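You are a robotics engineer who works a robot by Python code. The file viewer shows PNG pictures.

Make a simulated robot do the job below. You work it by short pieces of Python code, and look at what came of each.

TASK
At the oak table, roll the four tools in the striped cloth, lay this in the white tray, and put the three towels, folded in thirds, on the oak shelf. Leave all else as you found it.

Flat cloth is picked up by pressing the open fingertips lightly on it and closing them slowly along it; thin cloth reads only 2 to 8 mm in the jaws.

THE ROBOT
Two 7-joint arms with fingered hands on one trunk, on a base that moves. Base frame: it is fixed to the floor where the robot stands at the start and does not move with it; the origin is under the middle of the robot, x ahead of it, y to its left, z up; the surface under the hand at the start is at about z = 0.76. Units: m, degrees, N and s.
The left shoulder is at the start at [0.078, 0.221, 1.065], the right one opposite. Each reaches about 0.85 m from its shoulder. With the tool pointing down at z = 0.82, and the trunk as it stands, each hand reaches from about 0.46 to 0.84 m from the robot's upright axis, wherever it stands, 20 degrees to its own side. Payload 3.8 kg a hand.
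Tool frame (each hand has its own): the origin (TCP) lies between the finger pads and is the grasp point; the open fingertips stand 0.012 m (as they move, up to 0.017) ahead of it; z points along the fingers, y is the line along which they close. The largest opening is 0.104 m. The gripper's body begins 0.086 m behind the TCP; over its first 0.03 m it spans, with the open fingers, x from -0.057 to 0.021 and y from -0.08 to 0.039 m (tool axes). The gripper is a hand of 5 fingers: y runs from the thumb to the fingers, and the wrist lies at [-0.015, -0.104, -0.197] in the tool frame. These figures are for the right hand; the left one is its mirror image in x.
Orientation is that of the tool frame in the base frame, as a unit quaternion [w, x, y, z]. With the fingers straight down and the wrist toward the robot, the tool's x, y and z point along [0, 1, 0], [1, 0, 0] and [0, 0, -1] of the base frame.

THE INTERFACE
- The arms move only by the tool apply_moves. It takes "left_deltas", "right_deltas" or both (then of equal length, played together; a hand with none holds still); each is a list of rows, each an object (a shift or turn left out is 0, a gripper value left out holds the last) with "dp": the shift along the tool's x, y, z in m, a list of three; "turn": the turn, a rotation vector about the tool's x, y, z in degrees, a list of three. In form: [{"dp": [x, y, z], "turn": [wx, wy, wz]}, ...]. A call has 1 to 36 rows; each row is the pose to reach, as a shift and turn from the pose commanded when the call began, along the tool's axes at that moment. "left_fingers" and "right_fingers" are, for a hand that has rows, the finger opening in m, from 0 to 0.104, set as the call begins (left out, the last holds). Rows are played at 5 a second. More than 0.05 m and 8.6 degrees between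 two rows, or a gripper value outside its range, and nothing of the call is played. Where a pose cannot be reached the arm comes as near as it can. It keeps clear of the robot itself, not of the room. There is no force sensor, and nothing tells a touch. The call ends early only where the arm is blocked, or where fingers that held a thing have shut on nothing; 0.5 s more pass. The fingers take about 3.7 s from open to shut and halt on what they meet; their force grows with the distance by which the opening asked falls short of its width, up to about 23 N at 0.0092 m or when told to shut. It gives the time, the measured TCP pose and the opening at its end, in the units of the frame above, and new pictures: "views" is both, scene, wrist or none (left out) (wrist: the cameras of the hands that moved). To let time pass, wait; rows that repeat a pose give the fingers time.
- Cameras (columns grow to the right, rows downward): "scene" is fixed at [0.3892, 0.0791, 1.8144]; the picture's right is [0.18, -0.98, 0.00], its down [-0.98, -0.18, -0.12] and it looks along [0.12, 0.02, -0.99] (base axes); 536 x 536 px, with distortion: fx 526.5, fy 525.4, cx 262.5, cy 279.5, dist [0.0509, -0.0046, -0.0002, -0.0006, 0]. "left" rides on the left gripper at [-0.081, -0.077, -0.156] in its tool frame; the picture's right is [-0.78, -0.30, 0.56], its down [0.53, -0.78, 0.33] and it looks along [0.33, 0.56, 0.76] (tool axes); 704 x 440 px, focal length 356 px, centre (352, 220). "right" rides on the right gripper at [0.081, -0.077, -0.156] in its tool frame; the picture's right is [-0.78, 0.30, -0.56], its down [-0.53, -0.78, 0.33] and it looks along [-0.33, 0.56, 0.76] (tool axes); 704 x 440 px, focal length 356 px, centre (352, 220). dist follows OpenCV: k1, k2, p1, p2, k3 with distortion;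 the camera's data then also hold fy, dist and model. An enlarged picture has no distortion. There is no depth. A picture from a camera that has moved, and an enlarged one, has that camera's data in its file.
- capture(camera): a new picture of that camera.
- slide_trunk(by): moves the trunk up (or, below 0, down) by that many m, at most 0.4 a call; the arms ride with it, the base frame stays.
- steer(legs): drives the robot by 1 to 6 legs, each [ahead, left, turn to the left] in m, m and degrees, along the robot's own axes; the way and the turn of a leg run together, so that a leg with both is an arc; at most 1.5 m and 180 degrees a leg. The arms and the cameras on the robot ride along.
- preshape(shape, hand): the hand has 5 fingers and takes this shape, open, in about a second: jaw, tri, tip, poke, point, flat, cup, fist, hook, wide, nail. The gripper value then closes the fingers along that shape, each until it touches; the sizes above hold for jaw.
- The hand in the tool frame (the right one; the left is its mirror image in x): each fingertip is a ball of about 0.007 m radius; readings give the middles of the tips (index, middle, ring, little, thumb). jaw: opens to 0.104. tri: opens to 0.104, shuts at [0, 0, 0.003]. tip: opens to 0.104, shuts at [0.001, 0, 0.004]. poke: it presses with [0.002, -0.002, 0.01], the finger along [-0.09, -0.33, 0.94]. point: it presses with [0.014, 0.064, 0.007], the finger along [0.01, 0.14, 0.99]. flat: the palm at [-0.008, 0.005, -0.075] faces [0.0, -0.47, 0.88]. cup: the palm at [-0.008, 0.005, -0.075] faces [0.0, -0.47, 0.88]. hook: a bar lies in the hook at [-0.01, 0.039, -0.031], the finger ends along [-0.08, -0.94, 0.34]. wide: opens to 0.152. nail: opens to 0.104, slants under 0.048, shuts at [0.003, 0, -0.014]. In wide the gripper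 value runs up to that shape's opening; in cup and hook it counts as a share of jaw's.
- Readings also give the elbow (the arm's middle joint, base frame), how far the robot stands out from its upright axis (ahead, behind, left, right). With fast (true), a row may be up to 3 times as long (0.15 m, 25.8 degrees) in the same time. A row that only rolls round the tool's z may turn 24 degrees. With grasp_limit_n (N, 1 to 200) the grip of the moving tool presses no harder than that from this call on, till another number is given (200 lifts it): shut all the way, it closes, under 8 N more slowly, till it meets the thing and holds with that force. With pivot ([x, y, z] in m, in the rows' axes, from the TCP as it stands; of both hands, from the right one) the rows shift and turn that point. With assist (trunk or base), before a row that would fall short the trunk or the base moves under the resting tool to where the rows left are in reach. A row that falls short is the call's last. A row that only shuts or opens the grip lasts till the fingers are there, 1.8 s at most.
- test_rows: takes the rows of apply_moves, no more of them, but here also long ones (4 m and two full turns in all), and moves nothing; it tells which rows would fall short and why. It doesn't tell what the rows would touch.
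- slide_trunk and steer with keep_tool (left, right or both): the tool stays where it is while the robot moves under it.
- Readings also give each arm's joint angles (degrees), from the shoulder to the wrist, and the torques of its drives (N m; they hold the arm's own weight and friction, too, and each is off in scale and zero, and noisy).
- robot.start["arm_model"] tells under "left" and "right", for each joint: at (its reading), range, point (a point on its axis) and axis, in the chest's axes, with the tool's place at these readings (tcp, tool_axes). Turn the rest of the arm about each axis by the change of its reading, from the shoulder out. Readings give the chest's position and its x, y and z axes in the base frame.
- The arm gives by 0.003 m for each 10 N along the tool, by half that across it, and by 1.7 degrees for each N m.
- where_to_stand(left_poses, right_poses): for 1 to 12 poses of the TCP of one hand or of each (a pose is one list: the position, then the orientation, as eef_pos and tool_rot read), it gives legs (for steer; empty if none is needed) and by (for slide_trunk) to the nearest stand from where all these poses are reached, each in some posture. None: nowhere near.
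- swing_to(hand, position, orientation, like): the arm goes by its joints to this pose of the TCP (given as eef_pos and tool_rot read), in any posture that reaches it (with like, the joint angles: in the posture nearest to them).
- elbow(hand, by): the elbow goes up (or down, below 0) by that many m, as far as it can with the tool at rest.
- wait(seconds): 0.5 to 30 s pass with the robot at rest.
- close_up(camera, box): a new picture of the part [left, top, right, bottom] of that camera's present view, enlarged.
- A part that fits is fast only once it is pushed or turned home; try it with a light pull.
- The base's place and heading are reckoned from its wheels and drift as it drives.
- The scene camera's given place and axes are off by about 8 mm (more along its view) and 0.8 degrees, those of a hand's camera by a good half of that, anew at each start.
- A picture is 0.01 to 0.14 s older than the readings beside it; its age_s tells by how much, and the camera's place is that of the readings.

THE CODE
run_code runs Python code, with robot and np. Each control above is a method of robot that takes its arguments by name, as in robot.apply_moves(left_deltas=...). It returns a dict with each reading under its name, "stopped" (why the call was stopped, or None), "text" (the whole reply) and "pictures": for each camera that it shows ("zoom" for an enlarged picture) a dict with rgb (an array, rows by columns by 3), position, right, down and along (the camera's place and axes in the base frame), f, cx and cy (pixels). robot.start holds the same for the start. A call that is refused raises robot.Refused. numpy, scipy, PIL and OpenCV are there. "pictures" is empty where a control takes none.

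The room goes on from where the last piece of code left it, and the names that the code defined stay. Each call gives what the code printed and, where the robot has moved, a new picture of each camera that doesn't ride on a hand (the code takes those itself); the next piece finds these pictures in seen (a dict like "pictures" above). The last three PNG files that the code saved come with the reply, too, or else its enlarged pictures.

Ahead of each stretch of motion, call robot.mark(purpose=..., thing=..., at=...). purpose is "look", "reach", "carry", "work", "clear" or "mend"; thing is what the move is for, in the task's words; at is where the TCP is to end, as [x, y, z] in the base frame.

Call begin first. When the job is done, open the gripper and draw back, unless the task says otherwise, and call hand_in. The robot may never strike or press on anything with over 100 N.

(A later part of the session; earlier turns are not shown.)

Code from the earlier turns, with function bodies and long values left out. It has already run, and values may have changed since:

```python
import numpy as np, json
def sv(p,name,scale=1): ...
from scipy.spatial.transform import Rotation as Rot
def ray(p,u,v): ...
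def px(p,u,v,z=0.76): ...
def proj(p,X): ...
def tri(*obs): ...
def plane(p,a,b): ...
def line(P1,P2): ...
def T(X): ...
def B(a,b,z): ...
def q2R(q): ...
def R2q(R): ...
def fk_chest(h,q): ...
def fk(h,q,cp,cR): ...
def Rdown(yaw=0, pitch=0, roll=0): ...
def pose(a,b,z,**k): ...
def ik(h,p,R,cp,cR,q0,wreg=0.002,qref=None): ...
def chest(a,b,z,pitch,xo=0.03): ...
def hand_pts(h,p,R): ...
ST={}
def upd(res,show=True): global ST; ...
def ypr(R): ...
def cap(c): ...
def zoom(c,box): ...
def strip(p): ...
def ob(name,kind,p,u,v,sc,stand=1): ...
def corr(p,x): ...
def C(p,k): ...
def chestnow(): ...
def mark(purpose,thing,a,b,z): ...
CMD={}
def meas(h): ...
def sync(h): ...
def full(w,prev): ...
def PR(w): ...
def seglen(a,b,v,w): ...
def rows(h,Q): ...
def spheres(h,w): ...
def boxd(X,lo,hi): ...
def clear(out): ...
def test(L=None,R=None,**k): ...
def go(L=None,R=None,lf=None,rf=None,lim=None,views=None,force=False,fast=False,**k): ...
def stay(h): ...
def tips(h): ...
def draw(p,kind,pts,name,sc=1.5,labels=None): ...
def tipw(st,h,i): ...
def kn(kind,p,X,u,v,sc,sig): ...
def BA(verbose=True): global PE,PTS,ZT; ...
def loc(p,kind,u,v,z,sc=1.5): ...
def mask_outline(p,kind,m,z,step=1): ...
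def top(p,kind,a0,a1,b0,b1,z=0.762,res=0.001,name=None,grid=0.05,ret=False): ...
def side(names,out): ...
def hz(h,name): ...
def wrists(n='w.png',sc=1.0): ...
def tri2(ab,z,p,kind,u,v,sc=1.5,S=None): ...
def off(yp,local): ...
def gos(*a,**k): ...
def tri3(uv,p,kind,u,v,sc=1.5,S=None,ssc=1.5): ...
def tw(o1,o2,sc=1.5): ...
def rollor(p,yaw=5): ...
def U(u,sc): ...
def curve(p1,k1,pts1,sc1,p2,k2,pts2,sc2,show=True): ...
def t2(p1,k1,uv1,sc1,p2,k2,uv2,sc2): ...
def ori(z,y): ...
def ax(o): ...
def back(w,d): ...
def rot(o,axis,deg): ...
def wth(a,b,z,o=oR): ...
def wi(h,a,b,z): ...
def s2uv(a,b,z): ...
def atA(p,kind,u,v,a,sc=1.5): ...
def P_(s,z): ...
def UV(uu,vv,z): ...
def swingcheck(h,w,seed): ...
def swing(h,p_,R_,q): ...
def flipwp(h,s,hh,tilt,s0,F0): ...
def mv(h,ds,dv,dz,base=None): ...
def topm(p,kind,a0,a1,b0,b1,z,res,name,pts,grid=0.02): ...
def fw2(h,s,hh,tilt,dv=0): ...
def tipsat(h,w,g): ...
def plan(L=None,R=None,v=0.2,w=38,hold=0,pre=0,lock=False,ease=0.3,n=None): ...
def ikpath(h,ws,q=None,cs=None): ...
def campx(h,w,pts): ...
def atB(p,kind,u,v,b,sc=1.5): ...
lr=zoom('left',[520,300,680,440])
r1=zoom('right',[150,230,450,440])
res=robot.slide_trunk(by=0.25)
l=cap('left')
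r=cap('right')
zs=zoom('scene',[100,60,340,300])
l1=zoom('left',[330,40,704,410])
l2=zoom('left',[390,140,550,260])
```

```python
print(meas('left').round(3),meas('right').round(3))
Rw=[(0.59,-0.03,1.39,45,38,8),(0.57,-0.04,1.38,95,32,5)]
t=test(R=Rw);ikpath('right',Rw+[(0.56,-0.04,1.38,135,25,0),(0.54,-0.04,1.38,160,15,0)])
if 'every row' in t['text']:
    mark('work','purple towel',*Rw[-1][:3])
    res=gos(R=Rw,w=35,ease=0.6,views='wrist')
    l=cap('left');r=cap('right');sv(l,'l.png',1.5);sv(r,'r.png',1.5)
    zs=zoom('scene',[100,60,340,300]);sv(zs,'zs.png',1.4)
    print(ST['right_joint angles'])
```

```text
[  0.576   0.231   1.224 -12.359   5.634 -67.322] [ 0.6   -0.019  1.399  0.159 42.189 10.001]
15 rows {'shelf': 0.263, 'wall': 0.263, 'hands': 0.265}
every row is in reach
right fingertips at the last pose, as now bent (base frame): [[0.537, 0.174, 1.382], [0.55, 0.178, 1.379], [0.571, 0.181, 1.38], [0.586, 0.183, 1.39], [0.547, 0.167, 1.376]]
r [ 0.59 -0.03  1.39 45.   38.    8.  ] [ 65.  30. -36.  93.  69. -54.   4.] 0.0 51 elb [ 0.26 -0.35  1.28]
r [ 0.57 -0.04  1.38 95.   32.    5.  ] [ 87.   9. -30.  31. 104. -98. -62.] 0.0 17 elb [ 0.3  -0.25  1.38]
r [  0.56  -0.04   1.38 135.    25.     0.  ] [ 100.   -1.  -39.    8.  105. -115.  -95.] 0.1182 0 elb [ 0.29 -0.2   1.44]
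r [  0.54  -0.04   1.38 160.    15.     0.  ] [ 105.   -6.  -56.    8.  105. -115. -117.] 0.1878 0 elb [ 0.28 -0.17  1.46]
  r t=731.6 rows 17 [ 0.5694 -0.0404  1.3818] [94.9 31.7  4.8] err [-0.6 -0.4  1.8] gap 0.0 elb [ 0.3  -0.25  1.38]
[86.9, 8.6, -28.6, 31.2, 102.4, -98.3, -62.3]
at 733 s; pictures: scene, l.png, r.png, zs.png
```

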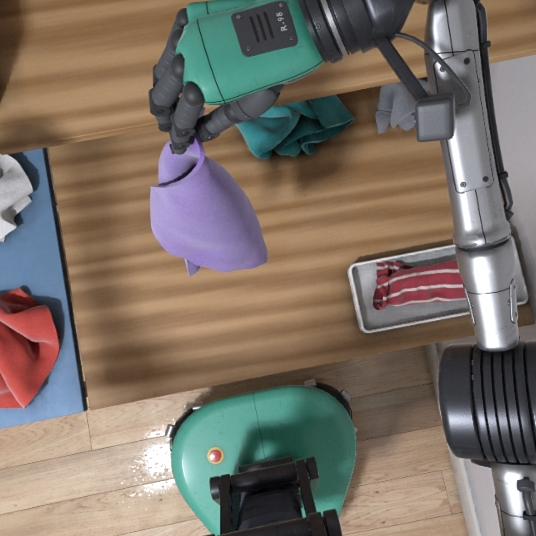

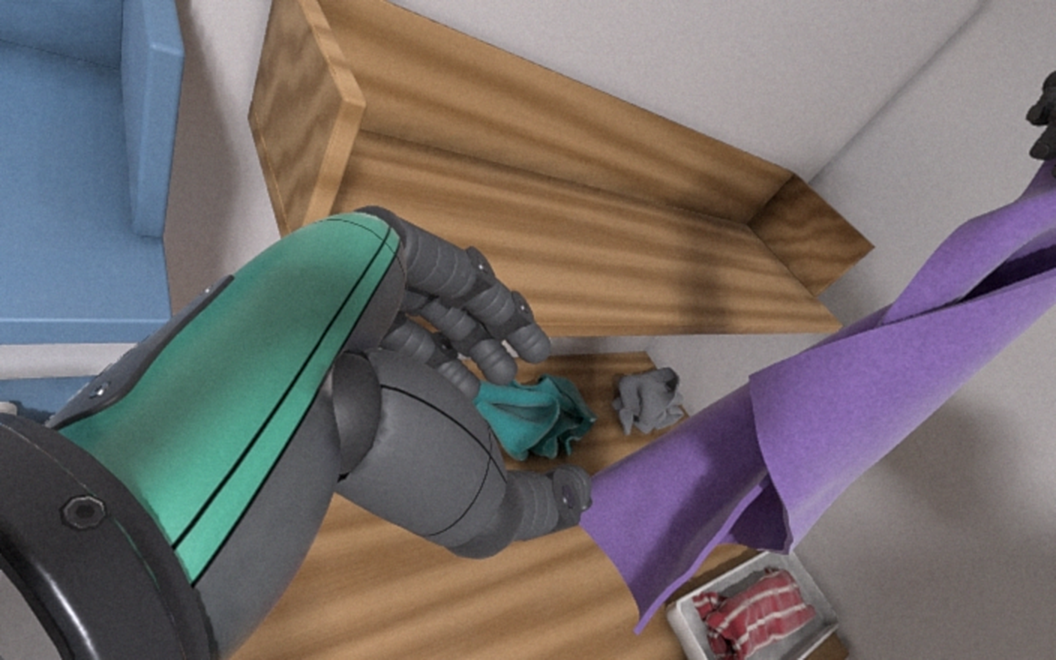

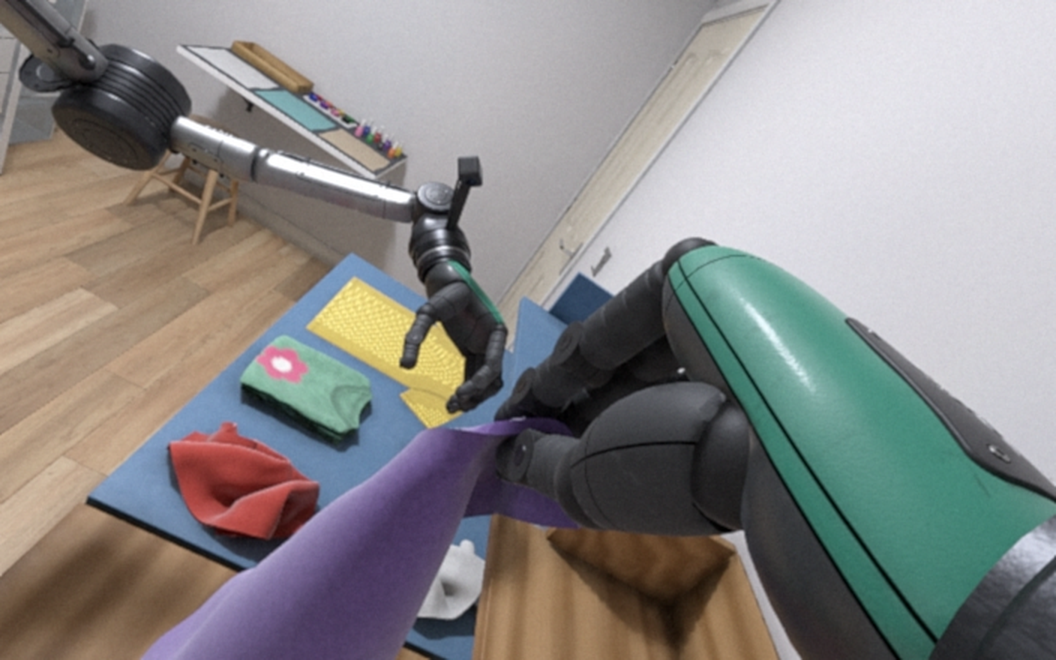

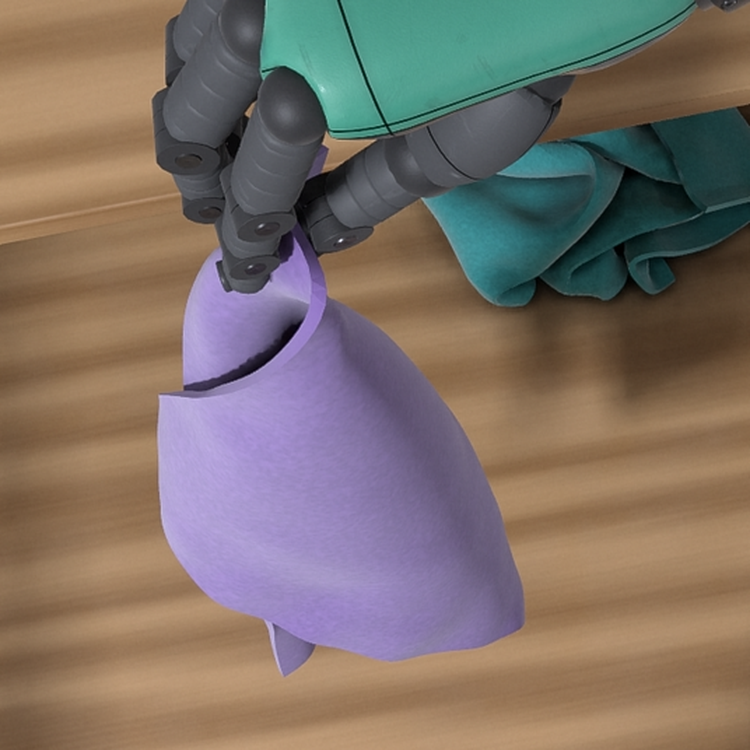

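```python
l=cap('left');zs=zoom('scene',[130,120,290,280]);sv(zs,'zs.png',1.5)
l1=zoom('left',[440,100,704,400]);sv(l1,'l1.png',1.8)
```

```text
at 733 s; pictures: zs.png, l1.png
```

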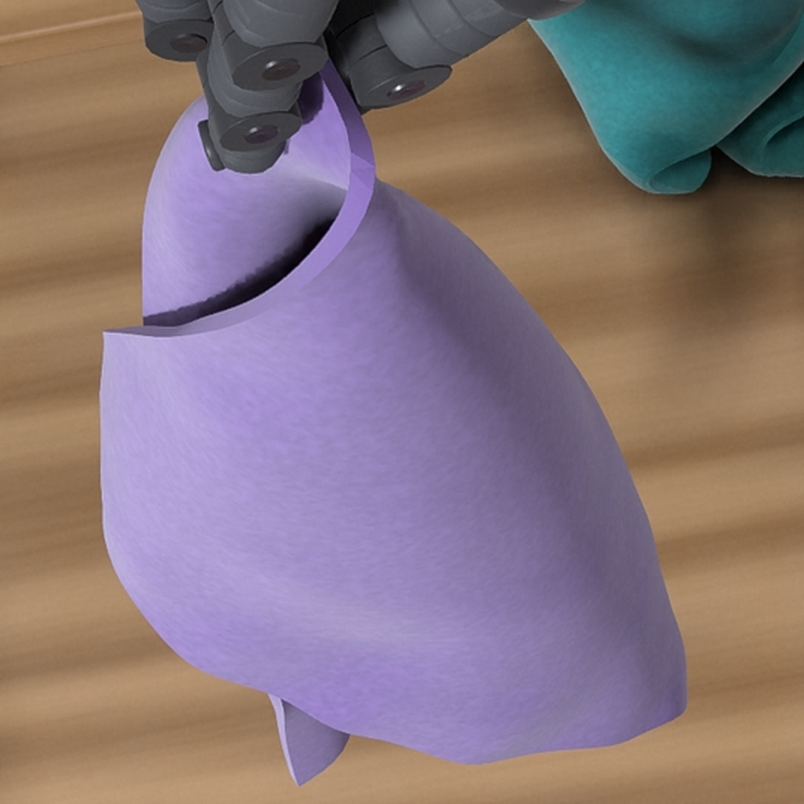

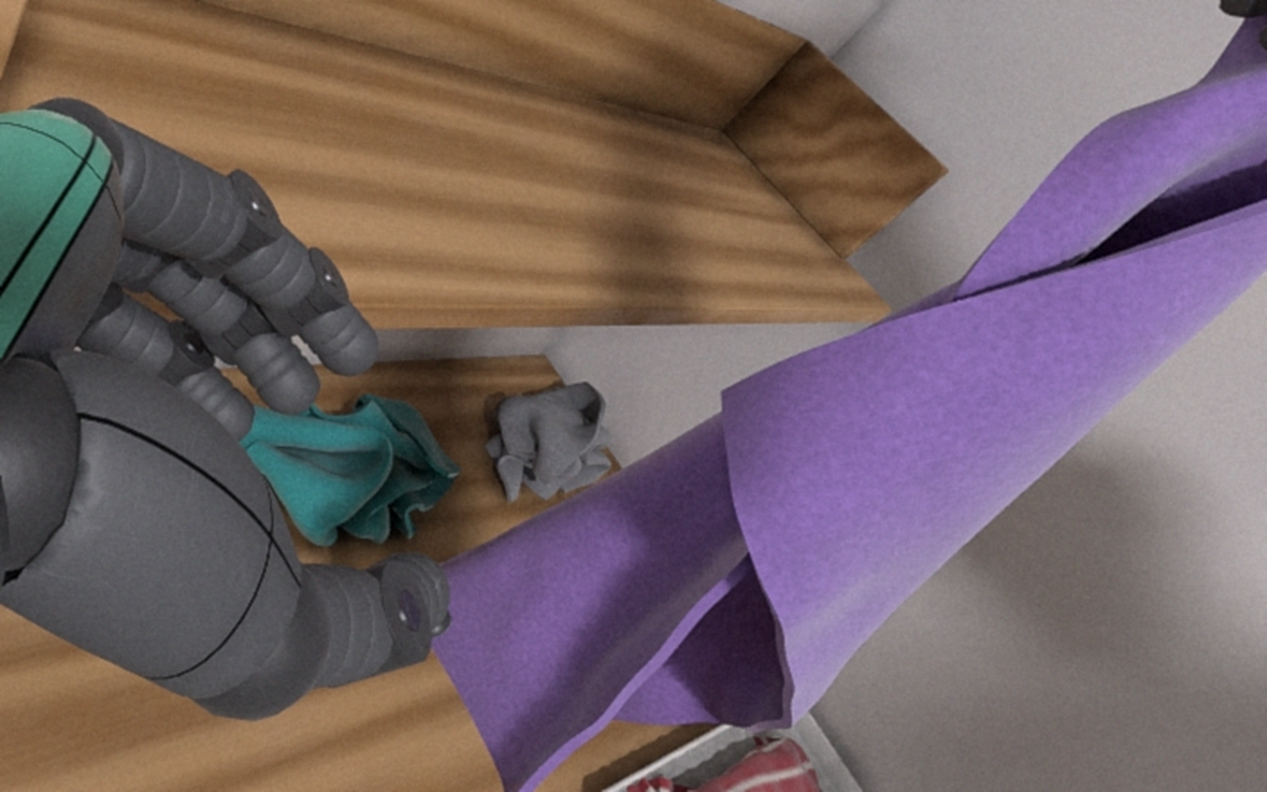

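```python
print('C1',t2(zs,'scene',(104,332),1.5,l1,'left',(723,392),1.8))
print('short');SE=curve(l1,'left',[(790,358),(860,330),(950,303),(1080,265),(1200,225),(1260,205)],1.8,zs,'scene',[(104,332),(150,336),(200,334),(250,318),(300,285),(340,245),(365,205),(375,170)],1.5)
print('long');LE=curve(l1,'left',[(726,460),(742,530),(765,590),(785,640),(793,700)],1.8,zs,'scene',[(104,332),(101,400),(102,480),(104,545),(130,605),(185,660),(270,695),(350,735),(470,763),(600,745),(686,712)],1.5)
print('bottom corner',t2(zs,'scene',(301,785),1.5,l,'left',(638,633),1.5))
print('body far-left silhouette');curve(l1,'left',[(965,280),(1030,195),(1110,120)],1.8,zs,'scene',[(143,318),(143,220),(160,155),(200,100)],1.5)
print(tips('right').round(3))
```

```text
C1 (array([0.5909, 0.0314, 1.206 ]), 0.0011)
short
(790, 358) [ 0.602  -0.0321  1.2091] 0.0 [352. 226.]
(860, 330) [ 0.5937 -0.0347  1.2361] 0.0 [356. 220.]
(950, 303) [ 0.5811 -0.0344  1.2658] 0.0 [349. 231.]
(1080, 265) [ 0.5651 -0.0331  1.3023] 0.0 [336. 249.]
(1200, 225) [ 0.5539 -0.0333  1.3317] 0.0 [328. 257.]
(1260, 205) [ 0.5489 -0.0335  1.3448] 0.0 [325. 260.]
long
(726, 460) [0.5715 0.0379 1.1942] 0.0001 [101. 424.]
(742, 530) [0.5492 0.0435 1.1858] 0.0001 [103. 524.]
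(765, 590) [0.5303 0.0422 1.1786] 0.0002 [129. 602.]
(785, 640) [0.5148 0.032  1.1677] 0.0 [189. 662.]
(793, 700) [0.4978 0.0054 1.1403] 0.0 [321. 721.]
bottom corner (array([0.4993, 0.03  , 1.0052]), 0.0021)
body far-left silhouette
(965, 280) [0.5752 0.0086 1.2834] 0.0 [143. 272.]
(1030, 195) [ 0.5852 -0.0018  1.3119] 0.0 [156. 170.]
(1110, 120) [ 0.5886 -0.0153  1.3388] 0.0021 [200. 101.]
[[ 0.564 -0.032  1.382]
 [ 0.581 -0.033  1.379]
 [ 0.598 -0.038  1.379]
 [ 0.612 -0.041  1.39 ]
 [ 0.571 -0.043  1.376]]
at 733 s; pictures: none, as the robot has not moved
```

```python
c0=np.array([0.591,0.031,1.206])-np.array([0.5694,-0.0404,1.3818])
es=np.array([-0.22,-0.3,0.93]);el=np.array([-0.9,0.27,-0.33])
def rz(v,d): return Rot.from_euler('z',d,degrees=True).apply(v)
qR=np.array(ST['right_joint angles']);qL=np.array(ST['left_joint angles'])
for P0 in [(0.50,0.04,1.33),(0.46,0.08,1.33),(0.46,0.08,1.27),(0.42,0.10,1.30),(0.46,0.14,1.30),(0.42,0.02,1.30)]:
    for yw in (125,140,155):
        w=P0+(yw,30,5);q,e,m,P=ik('right',*PR(w),*chestnow(),qR)
        d=yw-95;c=np.array(P0)+rz(c0,d);z_=rz(el*0.8+es*0.6,d);n_=np.cross(rz(es,d),rz(el,d));out=[]
        for dev in (0,25):
            o=ori(rz(z_,dev),rz(n_,dev));q2,e2,m2,P2=ik('left',*PR(tuple(c)+o),*chestnow(),qL);out.append((round(e2,3),round(m2)))
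        print(P0,yw,q.round(),round(e,3),round(m),'| left',c.round(2),z_.round(2),n_.round(2),out)
```

```text
(0.5, 0.04, 1.33) 125 [  93.   -8.  -37.    9.  107. -115.  -84.] 0.015 0 | left [0.48 0.11 1.15] [-0.76 -0.39  0.29] [ 0.32 -0.86 -0.33] [(np.float64(0.054), 0), (np.float64(0.0), 21)]
(0.5, 0.04, 1.33) 140 [  94.  -10.  -40.    8.  109. -115.  -91.] 0.085 0 | left [0.46 0.11 1.15] [-0.63 -0.58  0.29] [ 0.54 -0.75 -0.33] [(np.float64(0.0), 13), (np.float64(0.0), 37)]
(0.5, 0.04, 1.33) 155 [  94.  -11.  -43.    8.  108. -115.  -98.] 0.158 0 | left [0.45 0.09 1.15] [-0.46 -0.72  0.29] [ 0.71 -0.59 -0.33] [(np.float64(0.0), 30), (np.float64(0.0), 41)]
(0.46, 0.08, 1.33) 125 [  83.   -2.  -46.   37.  119. -105.  -70.] 0.0 10 | left [0.44 0.15 1.15] [-0.76 -0.39  0.29] [ 0.32 -0.86 -0.33] [(np.float64(0.071), 0), (np.float64(0.0), 20)]
(0.46, 0.08, 1.33) 140 [  94.  -14.  -44.    9.  114. -115.  -88.] 0.051 0 | left [0.42 0.15 1.15] [-0.63 -0.58  0.29] [ 0.54 -0.75 -0.33] [(np.float64(0.0), 14), (np.float64(0.0), 35)]
(0.46, 0.08, 1.33) 155 [  94.  -16.  -44.    8.  112. -115.  -95.] 0.13 0 | left [0.41 0.13 1.15] [-0.46 -0.72  0.29] [ 0.71 -0.59 -0.33] [(np.float64(0.0), 28), (np.float64(0.0), 40)]
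(0.46, 0.08, 1.27) 125 [  77.   -0.  -48.   40.  118. -102.  -74.] 0.0 13 | left [0.44 0.15 1.09] [-0.76 -0.39  0.29] [ 0.32 -0.86 -0.33] [(np.float64(0.066), 0), (np.float64(0.0), 17)]
(0.46, 0.08, 1.27) 140 [  86.  -13.  -39.   14.  104. -115.  -91.] 0.036 0 | left [0.42 0.15 1.09] [-0.63 -0.58  0.29] [ 0.54 -0.75 -0.33] [(np.float64(0.0), 10), (np.float64(0.0), 32)]
(0.46, 0.08, 1.27) 155 [  89.  -17.  -48.    8.  109. -115. -101.] 0.112 0 | left [0.41 0.13 1.09] [-0.46 -0.72  0.29] [ 0.71 -0.59 -0.33] [(np.float64(0.0), 26), (np.float64(0.0), 39)]
(0.42, 0.1, 1.3) 125 [ 73.   4. -48.  58. 119. -97. -63.] 0.0 18 | left [0.4  0.17 1.12] [-0.76 -0.39  0.29] [ 0.32 -0.86 -0.33] [(np.float64(0.016), 0), (np.float64(0.0), 20)]
(0.42, 0.1, 1.3) 140 [  84.   -9.  -54.   30.  125. -113.  -80.] 0.0 2 | left [0.38 0.17 1.12] [-0.63 -0.58  0.29] [ 0.54 -0.75 -0.33] [(np.float64(0.0), 14), (np.float64(0.0), 32)]
(0.42, 0.1, 1.3) 155 [  92.  -20.  -52.    8.  118. -115.  -96.] 0.11 0 | left [0.37 0.15 1.12] [-0.46 -0.72  0.29] [ 0.71 -0.59 -0.33] [(np.float64(0.0), 27), (np.float64(0.0), 40)]
(0.46, 0.14, 1.3) 125 [  88.  -16.  -41.   15.  110. -104.  -80.] 0.0 7 | left [0.44 0.21 1.12] [-0.76 -0.39  0.29] [ 0.32 -0.86 -0.33] [(np.float64(0.114), 0), (np.float64(0.0), 12)]
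(0.46, 0.14, 1.3) 140 [  90.  -19.  -40.    9.  107. -115.  -89.] 0.049 0 | left [0.42 0.21 1.12] [-0.63 -0.58  0.29] [ 0.54 -0.75 -0.33] [(np.float64(0.0), 5), (np.float64(0.0), 27)]
(0.46, 0.14, 1.3) 155 [  91.  -21.  -42.    8.  107. -115.  -96.] 0.115 0 | left [0.41 0.19 1.12] [-0.46 -0.72  0.29] [ 0.71 -0.59 -0.33] [(np.float64(0.0), 21), (np.float64(0.0), 40)]
(0.42, 0.02, 1.3) 125 [  71.   16.  -47.   66.  125. -100.  -63.] 0.0 15 | left [0.4  0.09 1.12] [-0.76 -0.39  0.29] [ 0.32 -0.86 -0.33] [(np.float64(0.0), 6), (np.float64(0.0), 28)]
(0.42, 0.02, 1.3) 140 [  80.    7.  -57.   48.  132. -113.  -76.] 0.0 2 | left [0.38 0.09 1.12] [-0.63 -0.58  0.29] [ 0.54 -0.75 -0.33] [(np.float64(0.0), 22), (np.float64(0.0), 42)]
(0.42, 0.02, 1.3) 155 [  92.  -11.  -67.   12.  133. -115.  -98.] 0.168 0 | left [0.37 0.07 1.12] [-0.46 -0.72  0.29] [ 0.71 -0.59 -0.33] [(np.float64(0.0), 35), (np.float64(0.0), 35)]
at 733 s; pictures: none, as the robot has not moved
```

```python
Rw=[(0.435,0.05,1.32,137,20,5)]
d=42;c=np.array(Rw[0][:3])+rz(c0,d);z_=rz(el*0.85+es*0.5,d+10);z_/=np.linalg.norm(z_);n_=rz(np.cross(es,el),d+10)
oG=ori(z_,n_);Lw=[tuple(c-0.10*z_+[0,0.01,0.02])+oG]
print(c,z_,n_,Lw)
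t=test(R=Rw,L=Lw);ikpath('right',Rw);ikpath('left',Lw+[tuple(c+0.025*z_)+oG])
print(campx('left',Lw[0],[c]))
if 'every row' in t['text']:
    mark('reach','purple towel',*c)
    res=gos(R=Rw,L=Lw,v=0.1,w=25,ease=0.7,views='wrist')
    l=cap('left');r=cap('right');sv(l,'l.png',1.5);sv(r,'r.png',1.5)
    print(ST['right_joint angles'],ST['left_joint angles'])
```

```text
[0.4033 0.1175 1.1442] [-0.6698 -0.7135  0.2055] [ 0.6231 -0.6799 -0.3294] [(np.float64(0.4702589370396876), np.float64(0.19886460839366665), np.float64(1.1436490096120369), np.float64(76.12289250759407), np.float64(-121.42374044017652), np.float64(-66.78528465033531))]
9 rows {'shelf': 0.052, 'wall': 0.264, 'hands': 0.205}
every row is in reach
left fingertips at the last pose, as now bent (base frame): [[0.39, 0.34, 1.143], [0.383, 0.34, 1.127], [0.379, 0.342, 1.111], [0.379, 0.351, 1.094], [0.341, 0.364, 1.155]]
right fingertips at the last pose, as now bent (base frame): [[0.377, 0.202, 1.32], [0.387, 0.217, 1.318], [0.398, 0.229, 1.32], [0.405, 0.243, 1.33], [0.391, 0.203, 1.316]]
r [  0.435   0.05    1.32  137.     20.      5.   ] [  88.    1.  -61.   41.  127. -112.  -77.] 0.0 3 elb [ 0.3  -0.2   1.38]
l [   0.47     0.199    1.144   76.123 -121.424  -66.785] [  45.   28.  -24.   37.  121. -107.   11.] 0.0 8 elb [0.22 0.35 1.21]
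l [   0.387    0.1      1.149   76.123 -121.424  -66.785] [ 18.  30. -17.  82. 121. -88.  26.] 0.0 27 elb [0.12 0.36 1.14]
[[606. 458.]]
  l t=736.3 rows 15 [0.4694 0.1982 1.145 ] [  75.7 -121.   -66.7] err [-0.8 -0.7  1.4] gap 0.0376 elb [0.22 0.34 1.2 ]
  r t=736.3 rows 15 [0.435  0.0496 1.3211] [137.1  20.    5. ] err [-0.  -0.4  1.1] gap 0.0 elb [ 0.3  -0.2   1.38]
[88.1, 1.3, -59.5, 41.5, 126.1, -112.0, -76.0] [44.1, 26.8, -18.9, 38.5, 117.1, -107.9, 12.9]
at 737 s; pictures: scene, l.png, r.png
```

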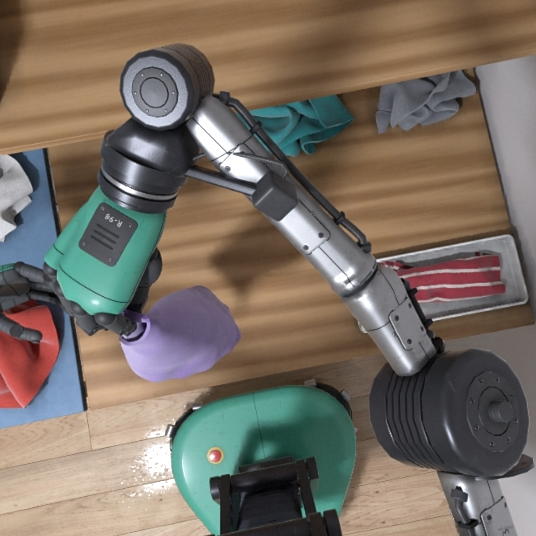

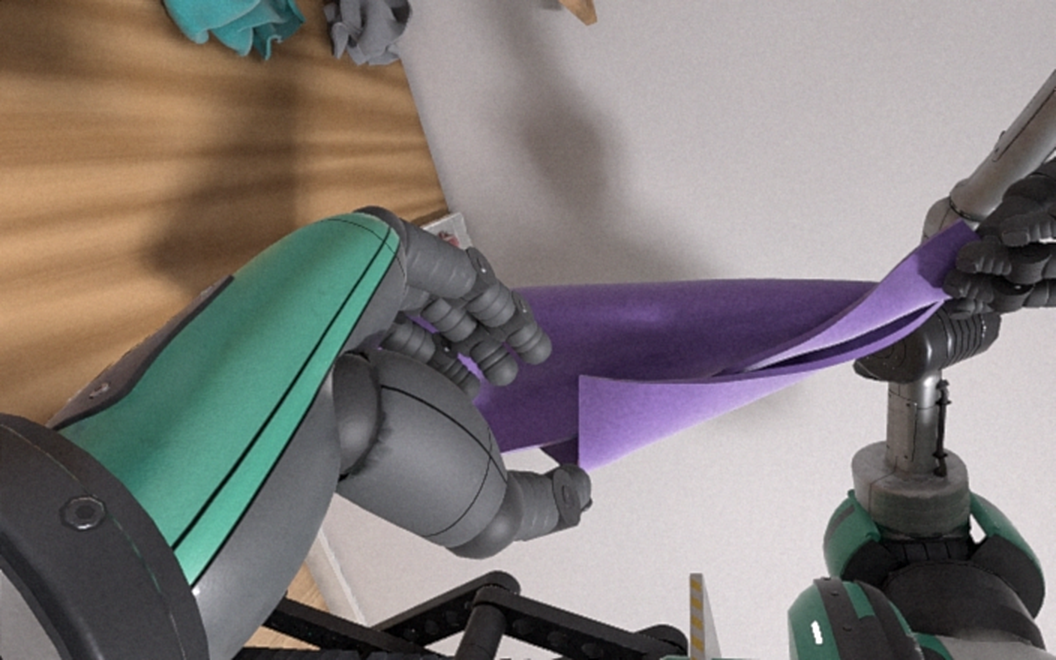

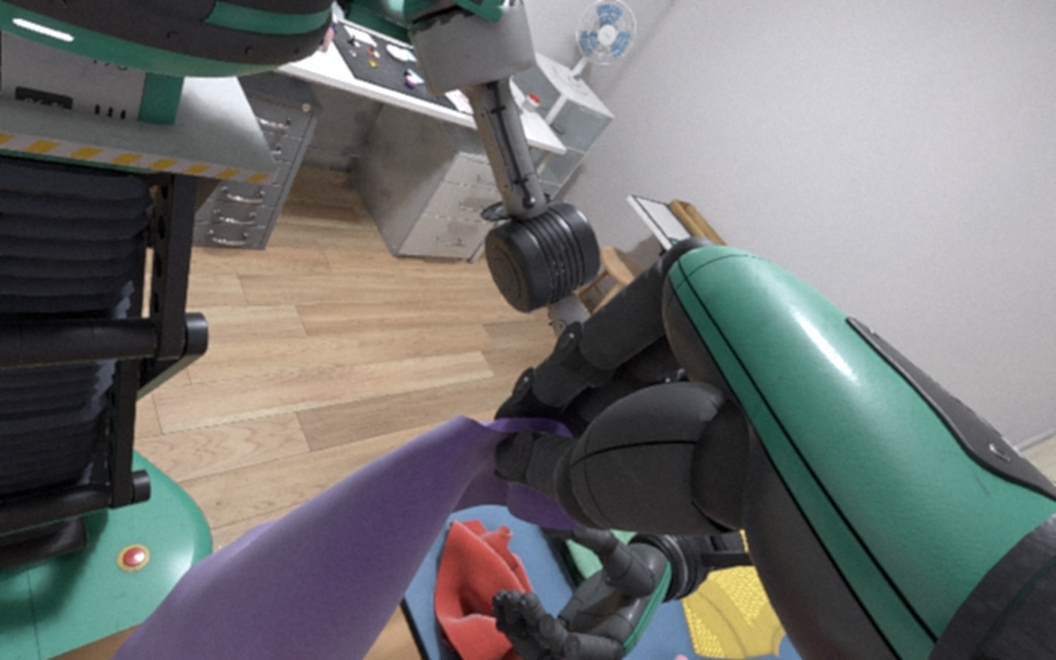

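```python
lA=cap('left');zA=zoom('left',[320,170,560,330])
w=tuple(CMD['left'][:3]+0.05*z_+np.array([0.008,-0.008,0]))+oG
res=gos(L=[w],v=0.1,ease=0.4)
lB=cap('left');zB=zoom('left',[320,170,560,330])
sv(zA,'zA.png',1.4);sv(zB,'zB.png',1.4)
zs=zoom('scene',[60,260,260,420]);sv(zs,'zs.png',1.4)
```

```text
l t=741.2 rows 5 [0.4441 0.1542 1.156 ] [  76.6 -121.9  -66.7] err [-0.6 -1.   2.1] gap 0.0376 elb [0.18 0.35 1.17]
at 741 s; pictures: scene, zA.png, zB.png, zs.png
```

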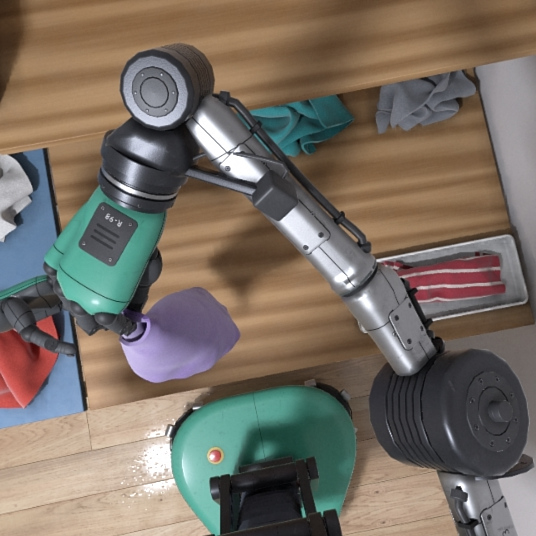

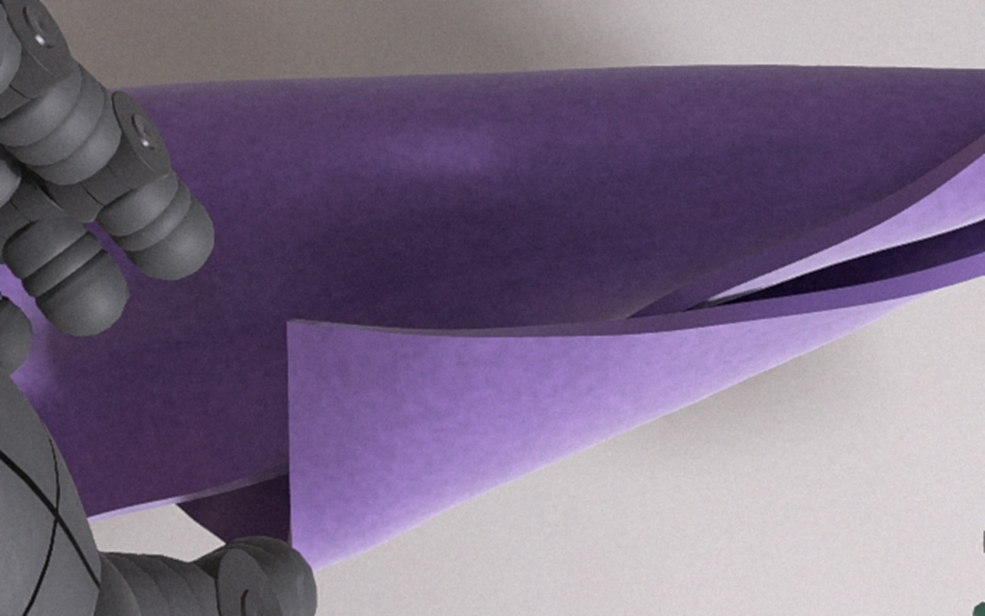

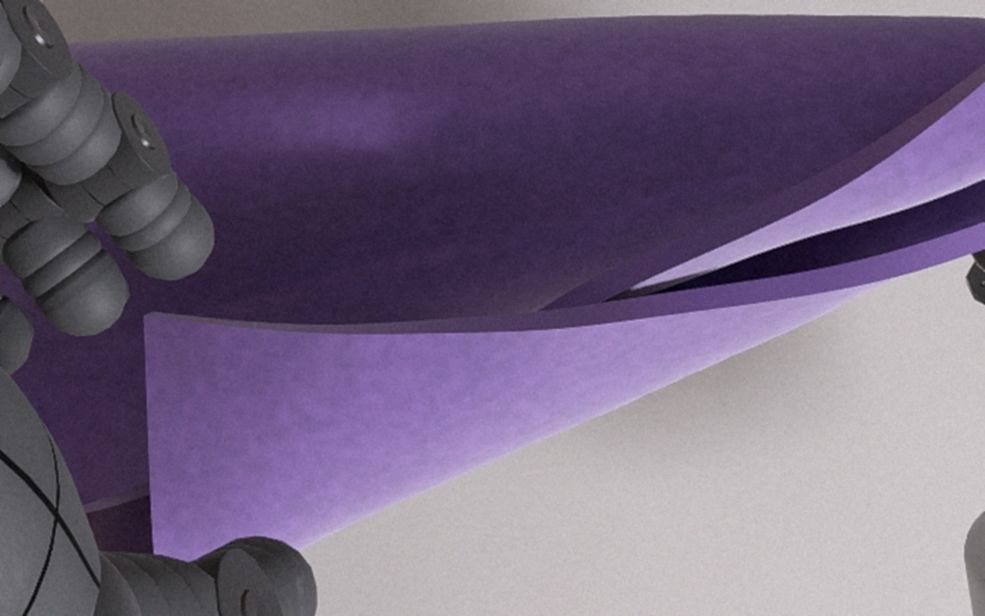

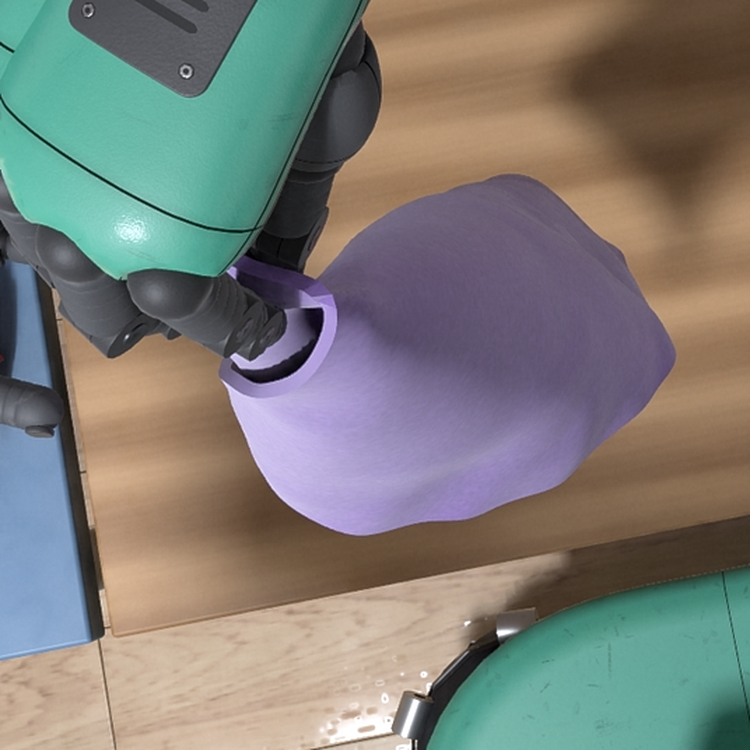

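```python
X,e=t2(zA,'left',(288,321),1.4,zB,'left',(145,314),1.4);print(X,e)
def intool(h,X):
    m=meas(h);return ax(m[3:])@(np.array(X)-m[:3])
print(intool('left',X).round(4))
E=curve(zB,'left',[(147,400),(150,480),(154,550)],1.4,zA,'left',[(288,321),(289,420),(291,545),(293,600)],1.4)
for x in E:print(intool('left',x).round(4))
print('short edge depth hint',t2(zA,'left',(630,316),1.4,zB,'left',(540,310),1.4))
draw(zs,'scene',[B(*X)]+[B(*x) for x in E]+[B(*x) for x in tips('left')],'zs2.png',1.4)
```

```text
[0.4371 0.1055 1.1369] 0.0001
[0.0158 0.0358 0.0355]
(147, 400) [0.4222 0.1095 1.1338] 0.0 [289. 396.]
(150, 480) [0.4074 0.1116 1.1304] 0.0 [290. 464.]
(154, 550) [0.3929 0.1116 1.1267] 0.0 [291. 524.]
[0.0247 0.0246 0.0419]
[0.0337 0.0149 0.0496]
[0.0427 0.0068 0.0586]
short edge depth hint (array([0.4271, 0.1062, 1.2033]), 0.0004)
at 741 s; pictures: zs2.png
```

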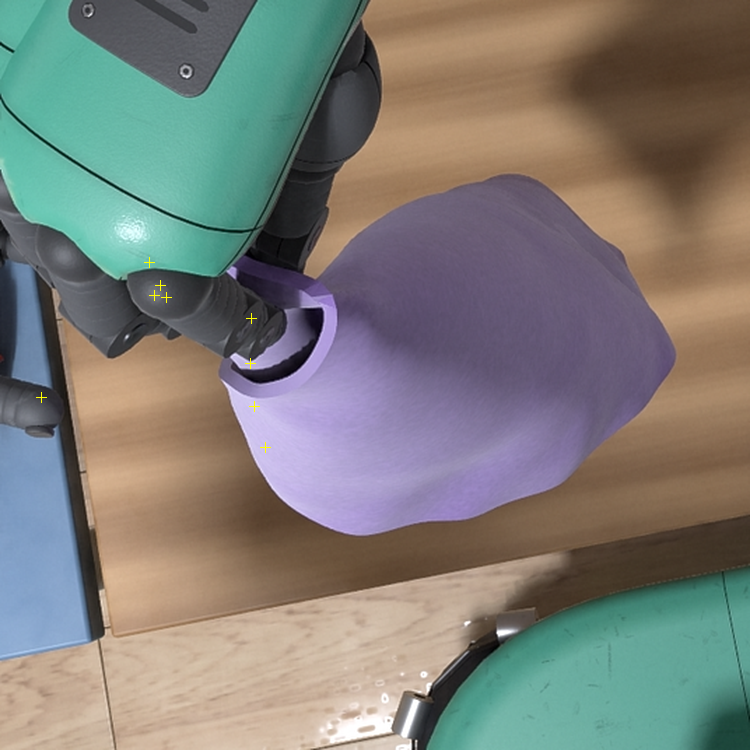

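```python
oG2=ori(rz(z_,-12),rz(n_,-12))
Lw=[(0.446,0.122,1.154)+oG2,(0.432,0.112,1.154)+oG2,(0.414,0.111,1.154)+oG2]
print(tipsat('left',Lw[0],0.038).round(3),tipsat('left',Lw[-1],0.038).round(3));ikpath('left',Lw)
t=test(L=Lw)
if 'every row' in t['text']:
    res=gos(L=Lw,v=0.05,w=20,ease=0.4)
    zB=zoom('left',[260,150,560,360]);sv(zB,'zB.png',1.4)
    zs=zoom('scene',[60,270,200,410]);sv(zs,'zs.png',1.4)
```

```text
[[0.457 0.098 1.152]
 [0.451 0.101 1.136]
 [0.448 0.106 1.12 ]
 [0.454 0.116 1.103]
 [0.431 0.141 1.163]] [[0.425 0.087 1.152]
 [0.419 0.09  1.136]
 [0.416 0.095 1.12 ]
 [0.422 0.105 1.103]
 [0.399 0.13  1.163]]
l [   0.446    0.122    1.154   64.123 -121.424  -66.785] [  46.   24.  -33.   44.  125. -106.   14.] 0.0 9 elb [0.23 0.32 1.2 ]
l [   0.432    0.112    1.154   64.123 -121.424  -66.785] [  42.   25.  -32.   52.  125. -103.   17.] 0.0 12 elb [0.21 0.33 1.19]
l [   0.414    0.111    1.154   64.123 -121.424  -66.785] [  37.   28.  -31.   60.  126. -101.   19.] 0.0 14 elb [0.19 0.34 1.18]
4 rows {'shelf': 0.098, 'wall': 0.328, 'hands': 0.155}
every row is in reach
left fingertips at the last pose, as now bent (base frame): [[0.366, 0.234, 1.153], [0.359, 0.234, 1.138], [0.356, 0.237, 1.122], [0.358, 0.246, 1.105], [0.323, 0.267, 1.165]]
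  l t=743.3 rows 9 [0.4134 0.1109 1.1556] [  64.1 -121.4  -66.7] err [-0.6 -0.1  1.6] gap 0.0376 elb [0.19 0.32 1.16]
at 743 s; pictures: scene, zB.png, zs.png
```

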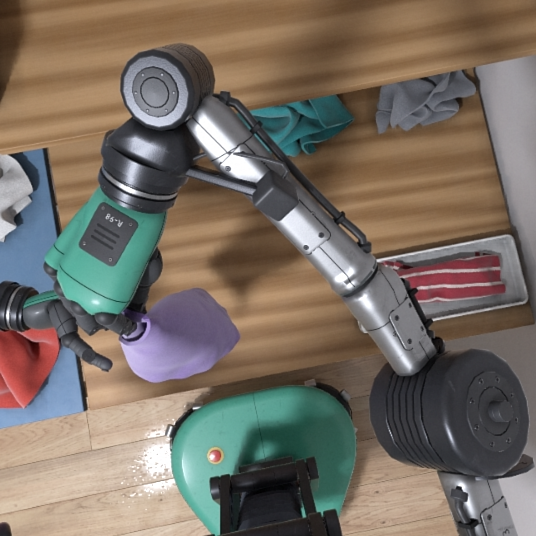

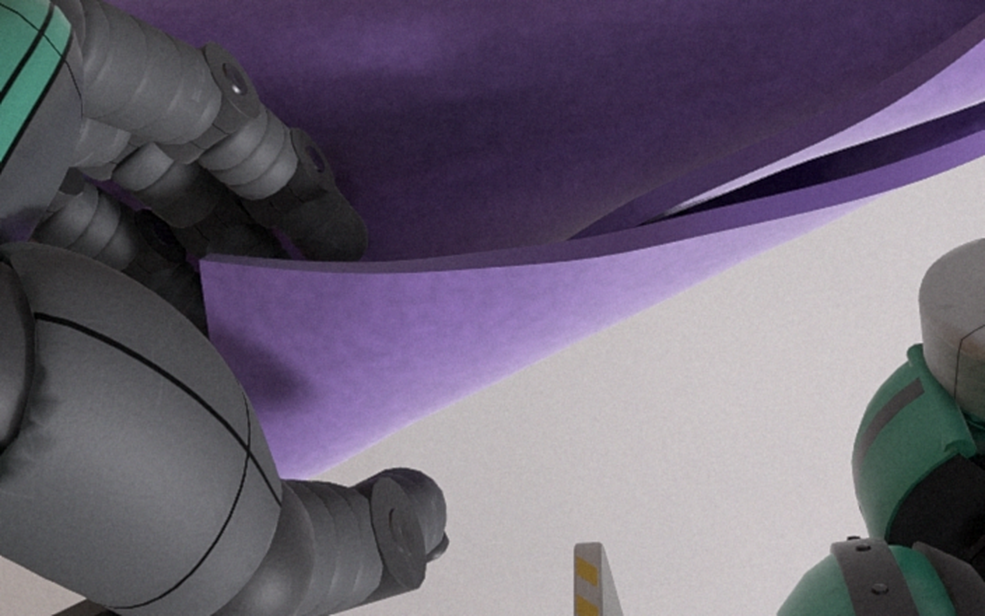

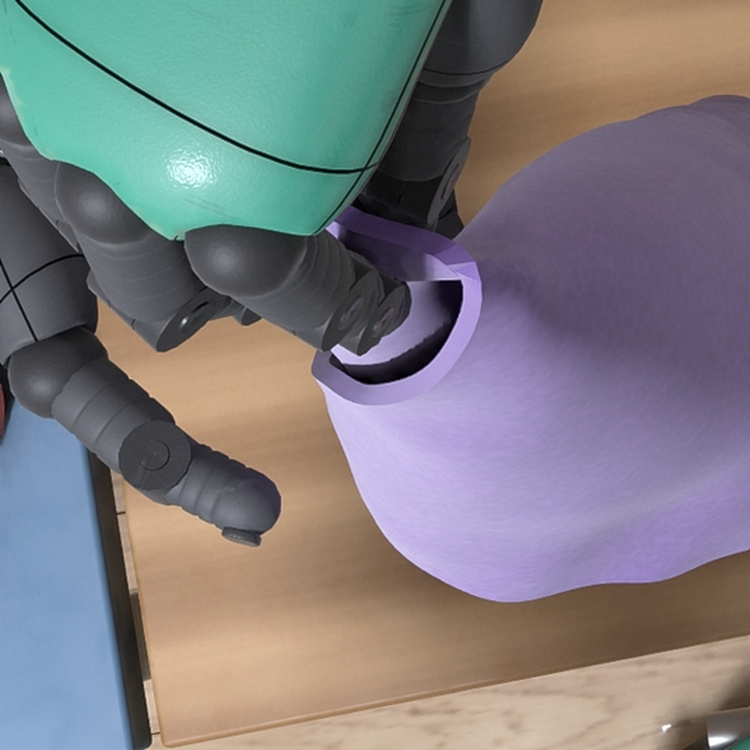

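```python
res=gos(L=[(0.415,0.110,1.153)+oG2],lf=0.0,lim=18,n=7,hold=1,ease=0)
zB=zoom('left',[260,150,560,360]);sv(zB,'zB.png',1.4)
print(tips('left').round(4))
def hold(h,p,phi):
    sg=1 if h=='right' else -1;p_=np.radians(p);f=np.radians(phi)
    return ori((np.sin(p_)*np.cos(f),sg*np.sin(f),-np.cos(p_)*np.cos(f)),(np.cos(p_),0,np.sin(p_)))
print(np.round(hold('left',45,40),1),np.round(hold('right',45,10),1))
# where would the lay on the shelf be in reach?
def Pq(w): p_,R_=PR(w);return [float(x) for x in np.r_[p_,R2q(R_)]]
for bc in (0.10,-0.15,-0.40):
    Lp=[Pq((a_,bc+0.082,z__)+hold('left',p_,35)) for a_,z__,p_ in [(0.87,1.51,60),(0.74,1.37,50),(0.87,1.25,45),(0.75,1.135,45)]]
    Rp=[Pq((a_,bc-0.082,z__)+hold('right',p_,15)) for a_,z__,p_ in [(0.87,1.51,60),(0.74,1.37,50),(0.87,1.25,45),(0.75,1.135,45)]]
    print(bc,robot.where_to_stand(left_poses=Lp,right_poses=Rp)['text'])
```

```text
l t=746.9 rows 8 [0.4142 0.1101 1.1549] [  64.2 -121.6  -66.7] err [-0.8  0.1  1.9] gap 0.0 elb [0.19 0.32 1.17]
[[0.4142 0.1027 1.1586]
 [0.4087 0.1042 1.1446]
 [0.4035 0.1144 1.1292]
 [0.4095 0.1222 1.112 ]
 [0.4074 0.114  1.1571]]
[-30.7  52.5 -27. ] [ 7.1 45.4  7.1]
0.1 legs: None
by: None
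-0.15 legs: None
by: None
-0.4 legs: None
by: None
at 747 s; pictures: scene, zB.png
```

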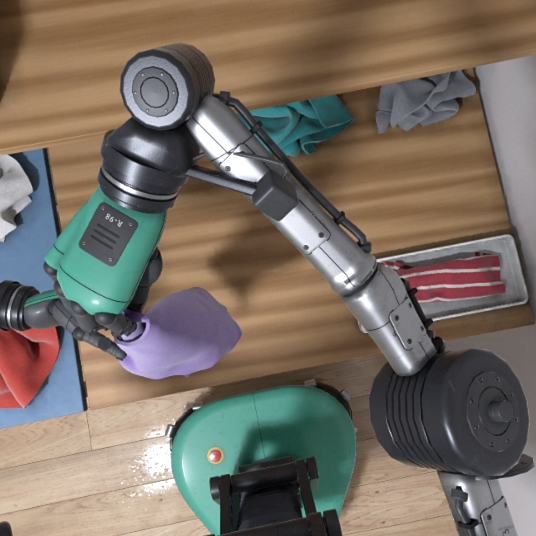

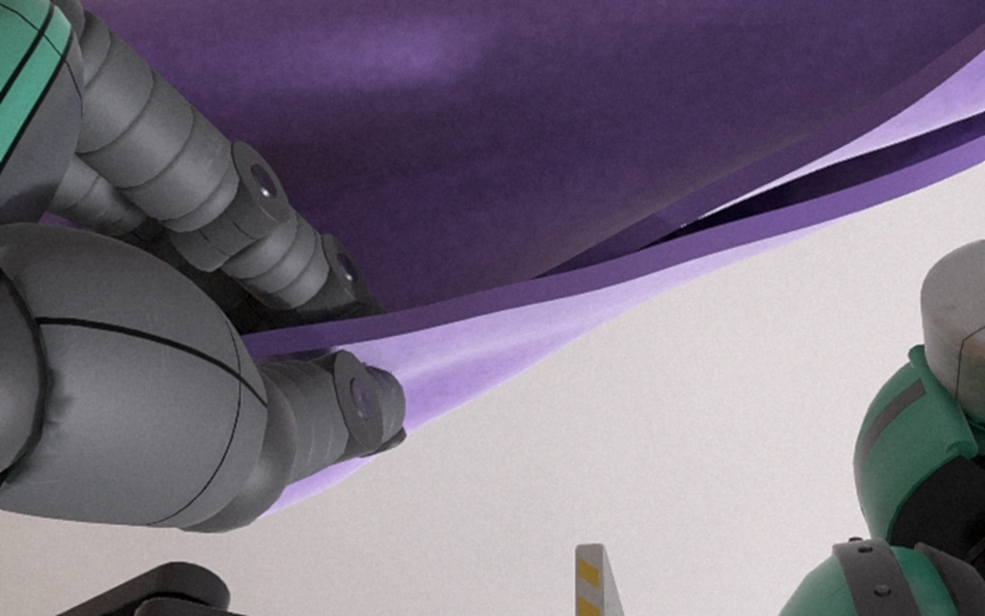

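```python
def slerp(o1,o2,s):
    A=Rot.from_matrix(Rdown(*o1));Bm=Rot.from_matrix(Rdown(*o2));return tuple(ypr((A*Rot.from_rotvec((A.inv()*Bm).as_rotvec()*s)).as_matrix()))
oL1=hold('left',45,35);oR1=hold('right',45,12)
oL0=tuple(CMD['left'][3:]);oR0=tuple(CMD['right'][3:])
Lw=[(0.45,0.105,1.195)+slerp(oL0,oL1,0.33),(0.51,0.095,1.26)+slerp(oL0,oL1,0.67),(0.56,0.081,1.33)+oL1]
Rw=[(0.47,0.015,1.325,92,28,5),(0.52,-0.04,1.33,48,38,7),(0.56,-0.081,1.33)+oR1]
for a_,b_ in zip(Lw,Rw):print(np.linalg.norm(np.array(a_[:3])-b_[:3]).round(3),ax(a_[3:])[1:].round(2).tolist())
t=test(L=Lw,R=Rw,lock=True);ikpath('left',Lw);ikpath('right',Rw)
if 'every row' in t['text']:
    mark('work','purple towel',*Lw[-1][:3])
    res=gos(L=Lw,R=Rw,lock=True,w=35,ease=0.6,views='wrist')
    l=cap('left');r=cap('right');sv(l,'l.png',1.5);sv(r,'r.png',1.5)
    print(ST['right_joint angles'],ST['left_joint angles'])
```

```text
0.159 [[0.84, -0.52, -0.12], [-0.53, -0.8, -0.29]]
0.152 [[0.94, -0.2, 0.29], [0.01, -0.8, -0.6]]
0.162 [[0.71, 0.0, 0.71], [0.58, -0.57, -0.58]]
20 rows {'shelf': 0.129, 'wall': 0.302, 'hands': 0.082}
every row is in reach
left fingertips at the last pose, as now bent (base frame): [[0.499, 0.274, 1.334], [0.5, 0.287, 1.329], [0.496, 0.303, 1.32], [0.488, 0.321, 1.323], [0.491, 0.276, 1.324]]
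right fingertips at the last pose, as now bent (base frame): [[0.557, 0.135, 1.335], [0.562, 0.118, 1.329], [0.565, 0.103, 1.328], [0.566, 0.086, 1.336], [0.55, 0.127, 1.326]]
l [  0.45    0.105   1.195  -9.898 -22.809 -71.869] [ 29.  36. -18.  89. 109. -77.  18.] 0.0 38 elb [0.15 0.39 1.18]
l [  0.51    0.095   1.26  -32.183  26.035 -48.377] [ 32.  47. -22. 109.  86. -47.  26.] 0.0 35 elb [0.15 0.42 1.21]
l [  0.56    0.081   1.33  -26.341  50.677 -23.927] [ 35.  39. -26. 119.  28. -40.  50.] 0.0 25 elb [0.17 0.39 1.2 ]
r [ 0.47   0.015  1.325 92.    28.     5.   ] [ 64.  23. -37.  84. 106. -80. -39.] 0.0 35 elb [ 0.27 -0.32  1.28]
r [ 0.52 -0.04  1.33 48.   38.    7.  ] [ 52.  44. -37. 112.  71. -46.   8.] 0.0 32 elb [ 0.2  -0.41  1.26]
r [ 0.56  -0.081  1.33   8.548 45.633  8.454] [ 41.  30. -34. 122.   4. -66.  49.] 0.0 22 elb [ 0.2  -0.35  1.19]
  l t=752.3 rows 23 [0.5604 0.0807 1.3316] [-26.3  50.8 -23.9] err [ 0.4 -0.3  1.6] gap 0.0 elb [0.17 0.35 1.16]
  r t=752.3 rows 23 [ 0.5595 -0.0808  1.3316] [ 8.6 45.6  8.4] err [-0.5  0.2  1.6] gap 0.0 elb [ 0.21 -0.41  1.28]
[61.0, 45.2, -55.5, 122.2, 8.9, -64.4, 70.7] [29.6, 28.4, -17.7, 119.1, 30.2, -45.7, 36.5]
at 753 s; pictures: scene, l.png, r.png
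```

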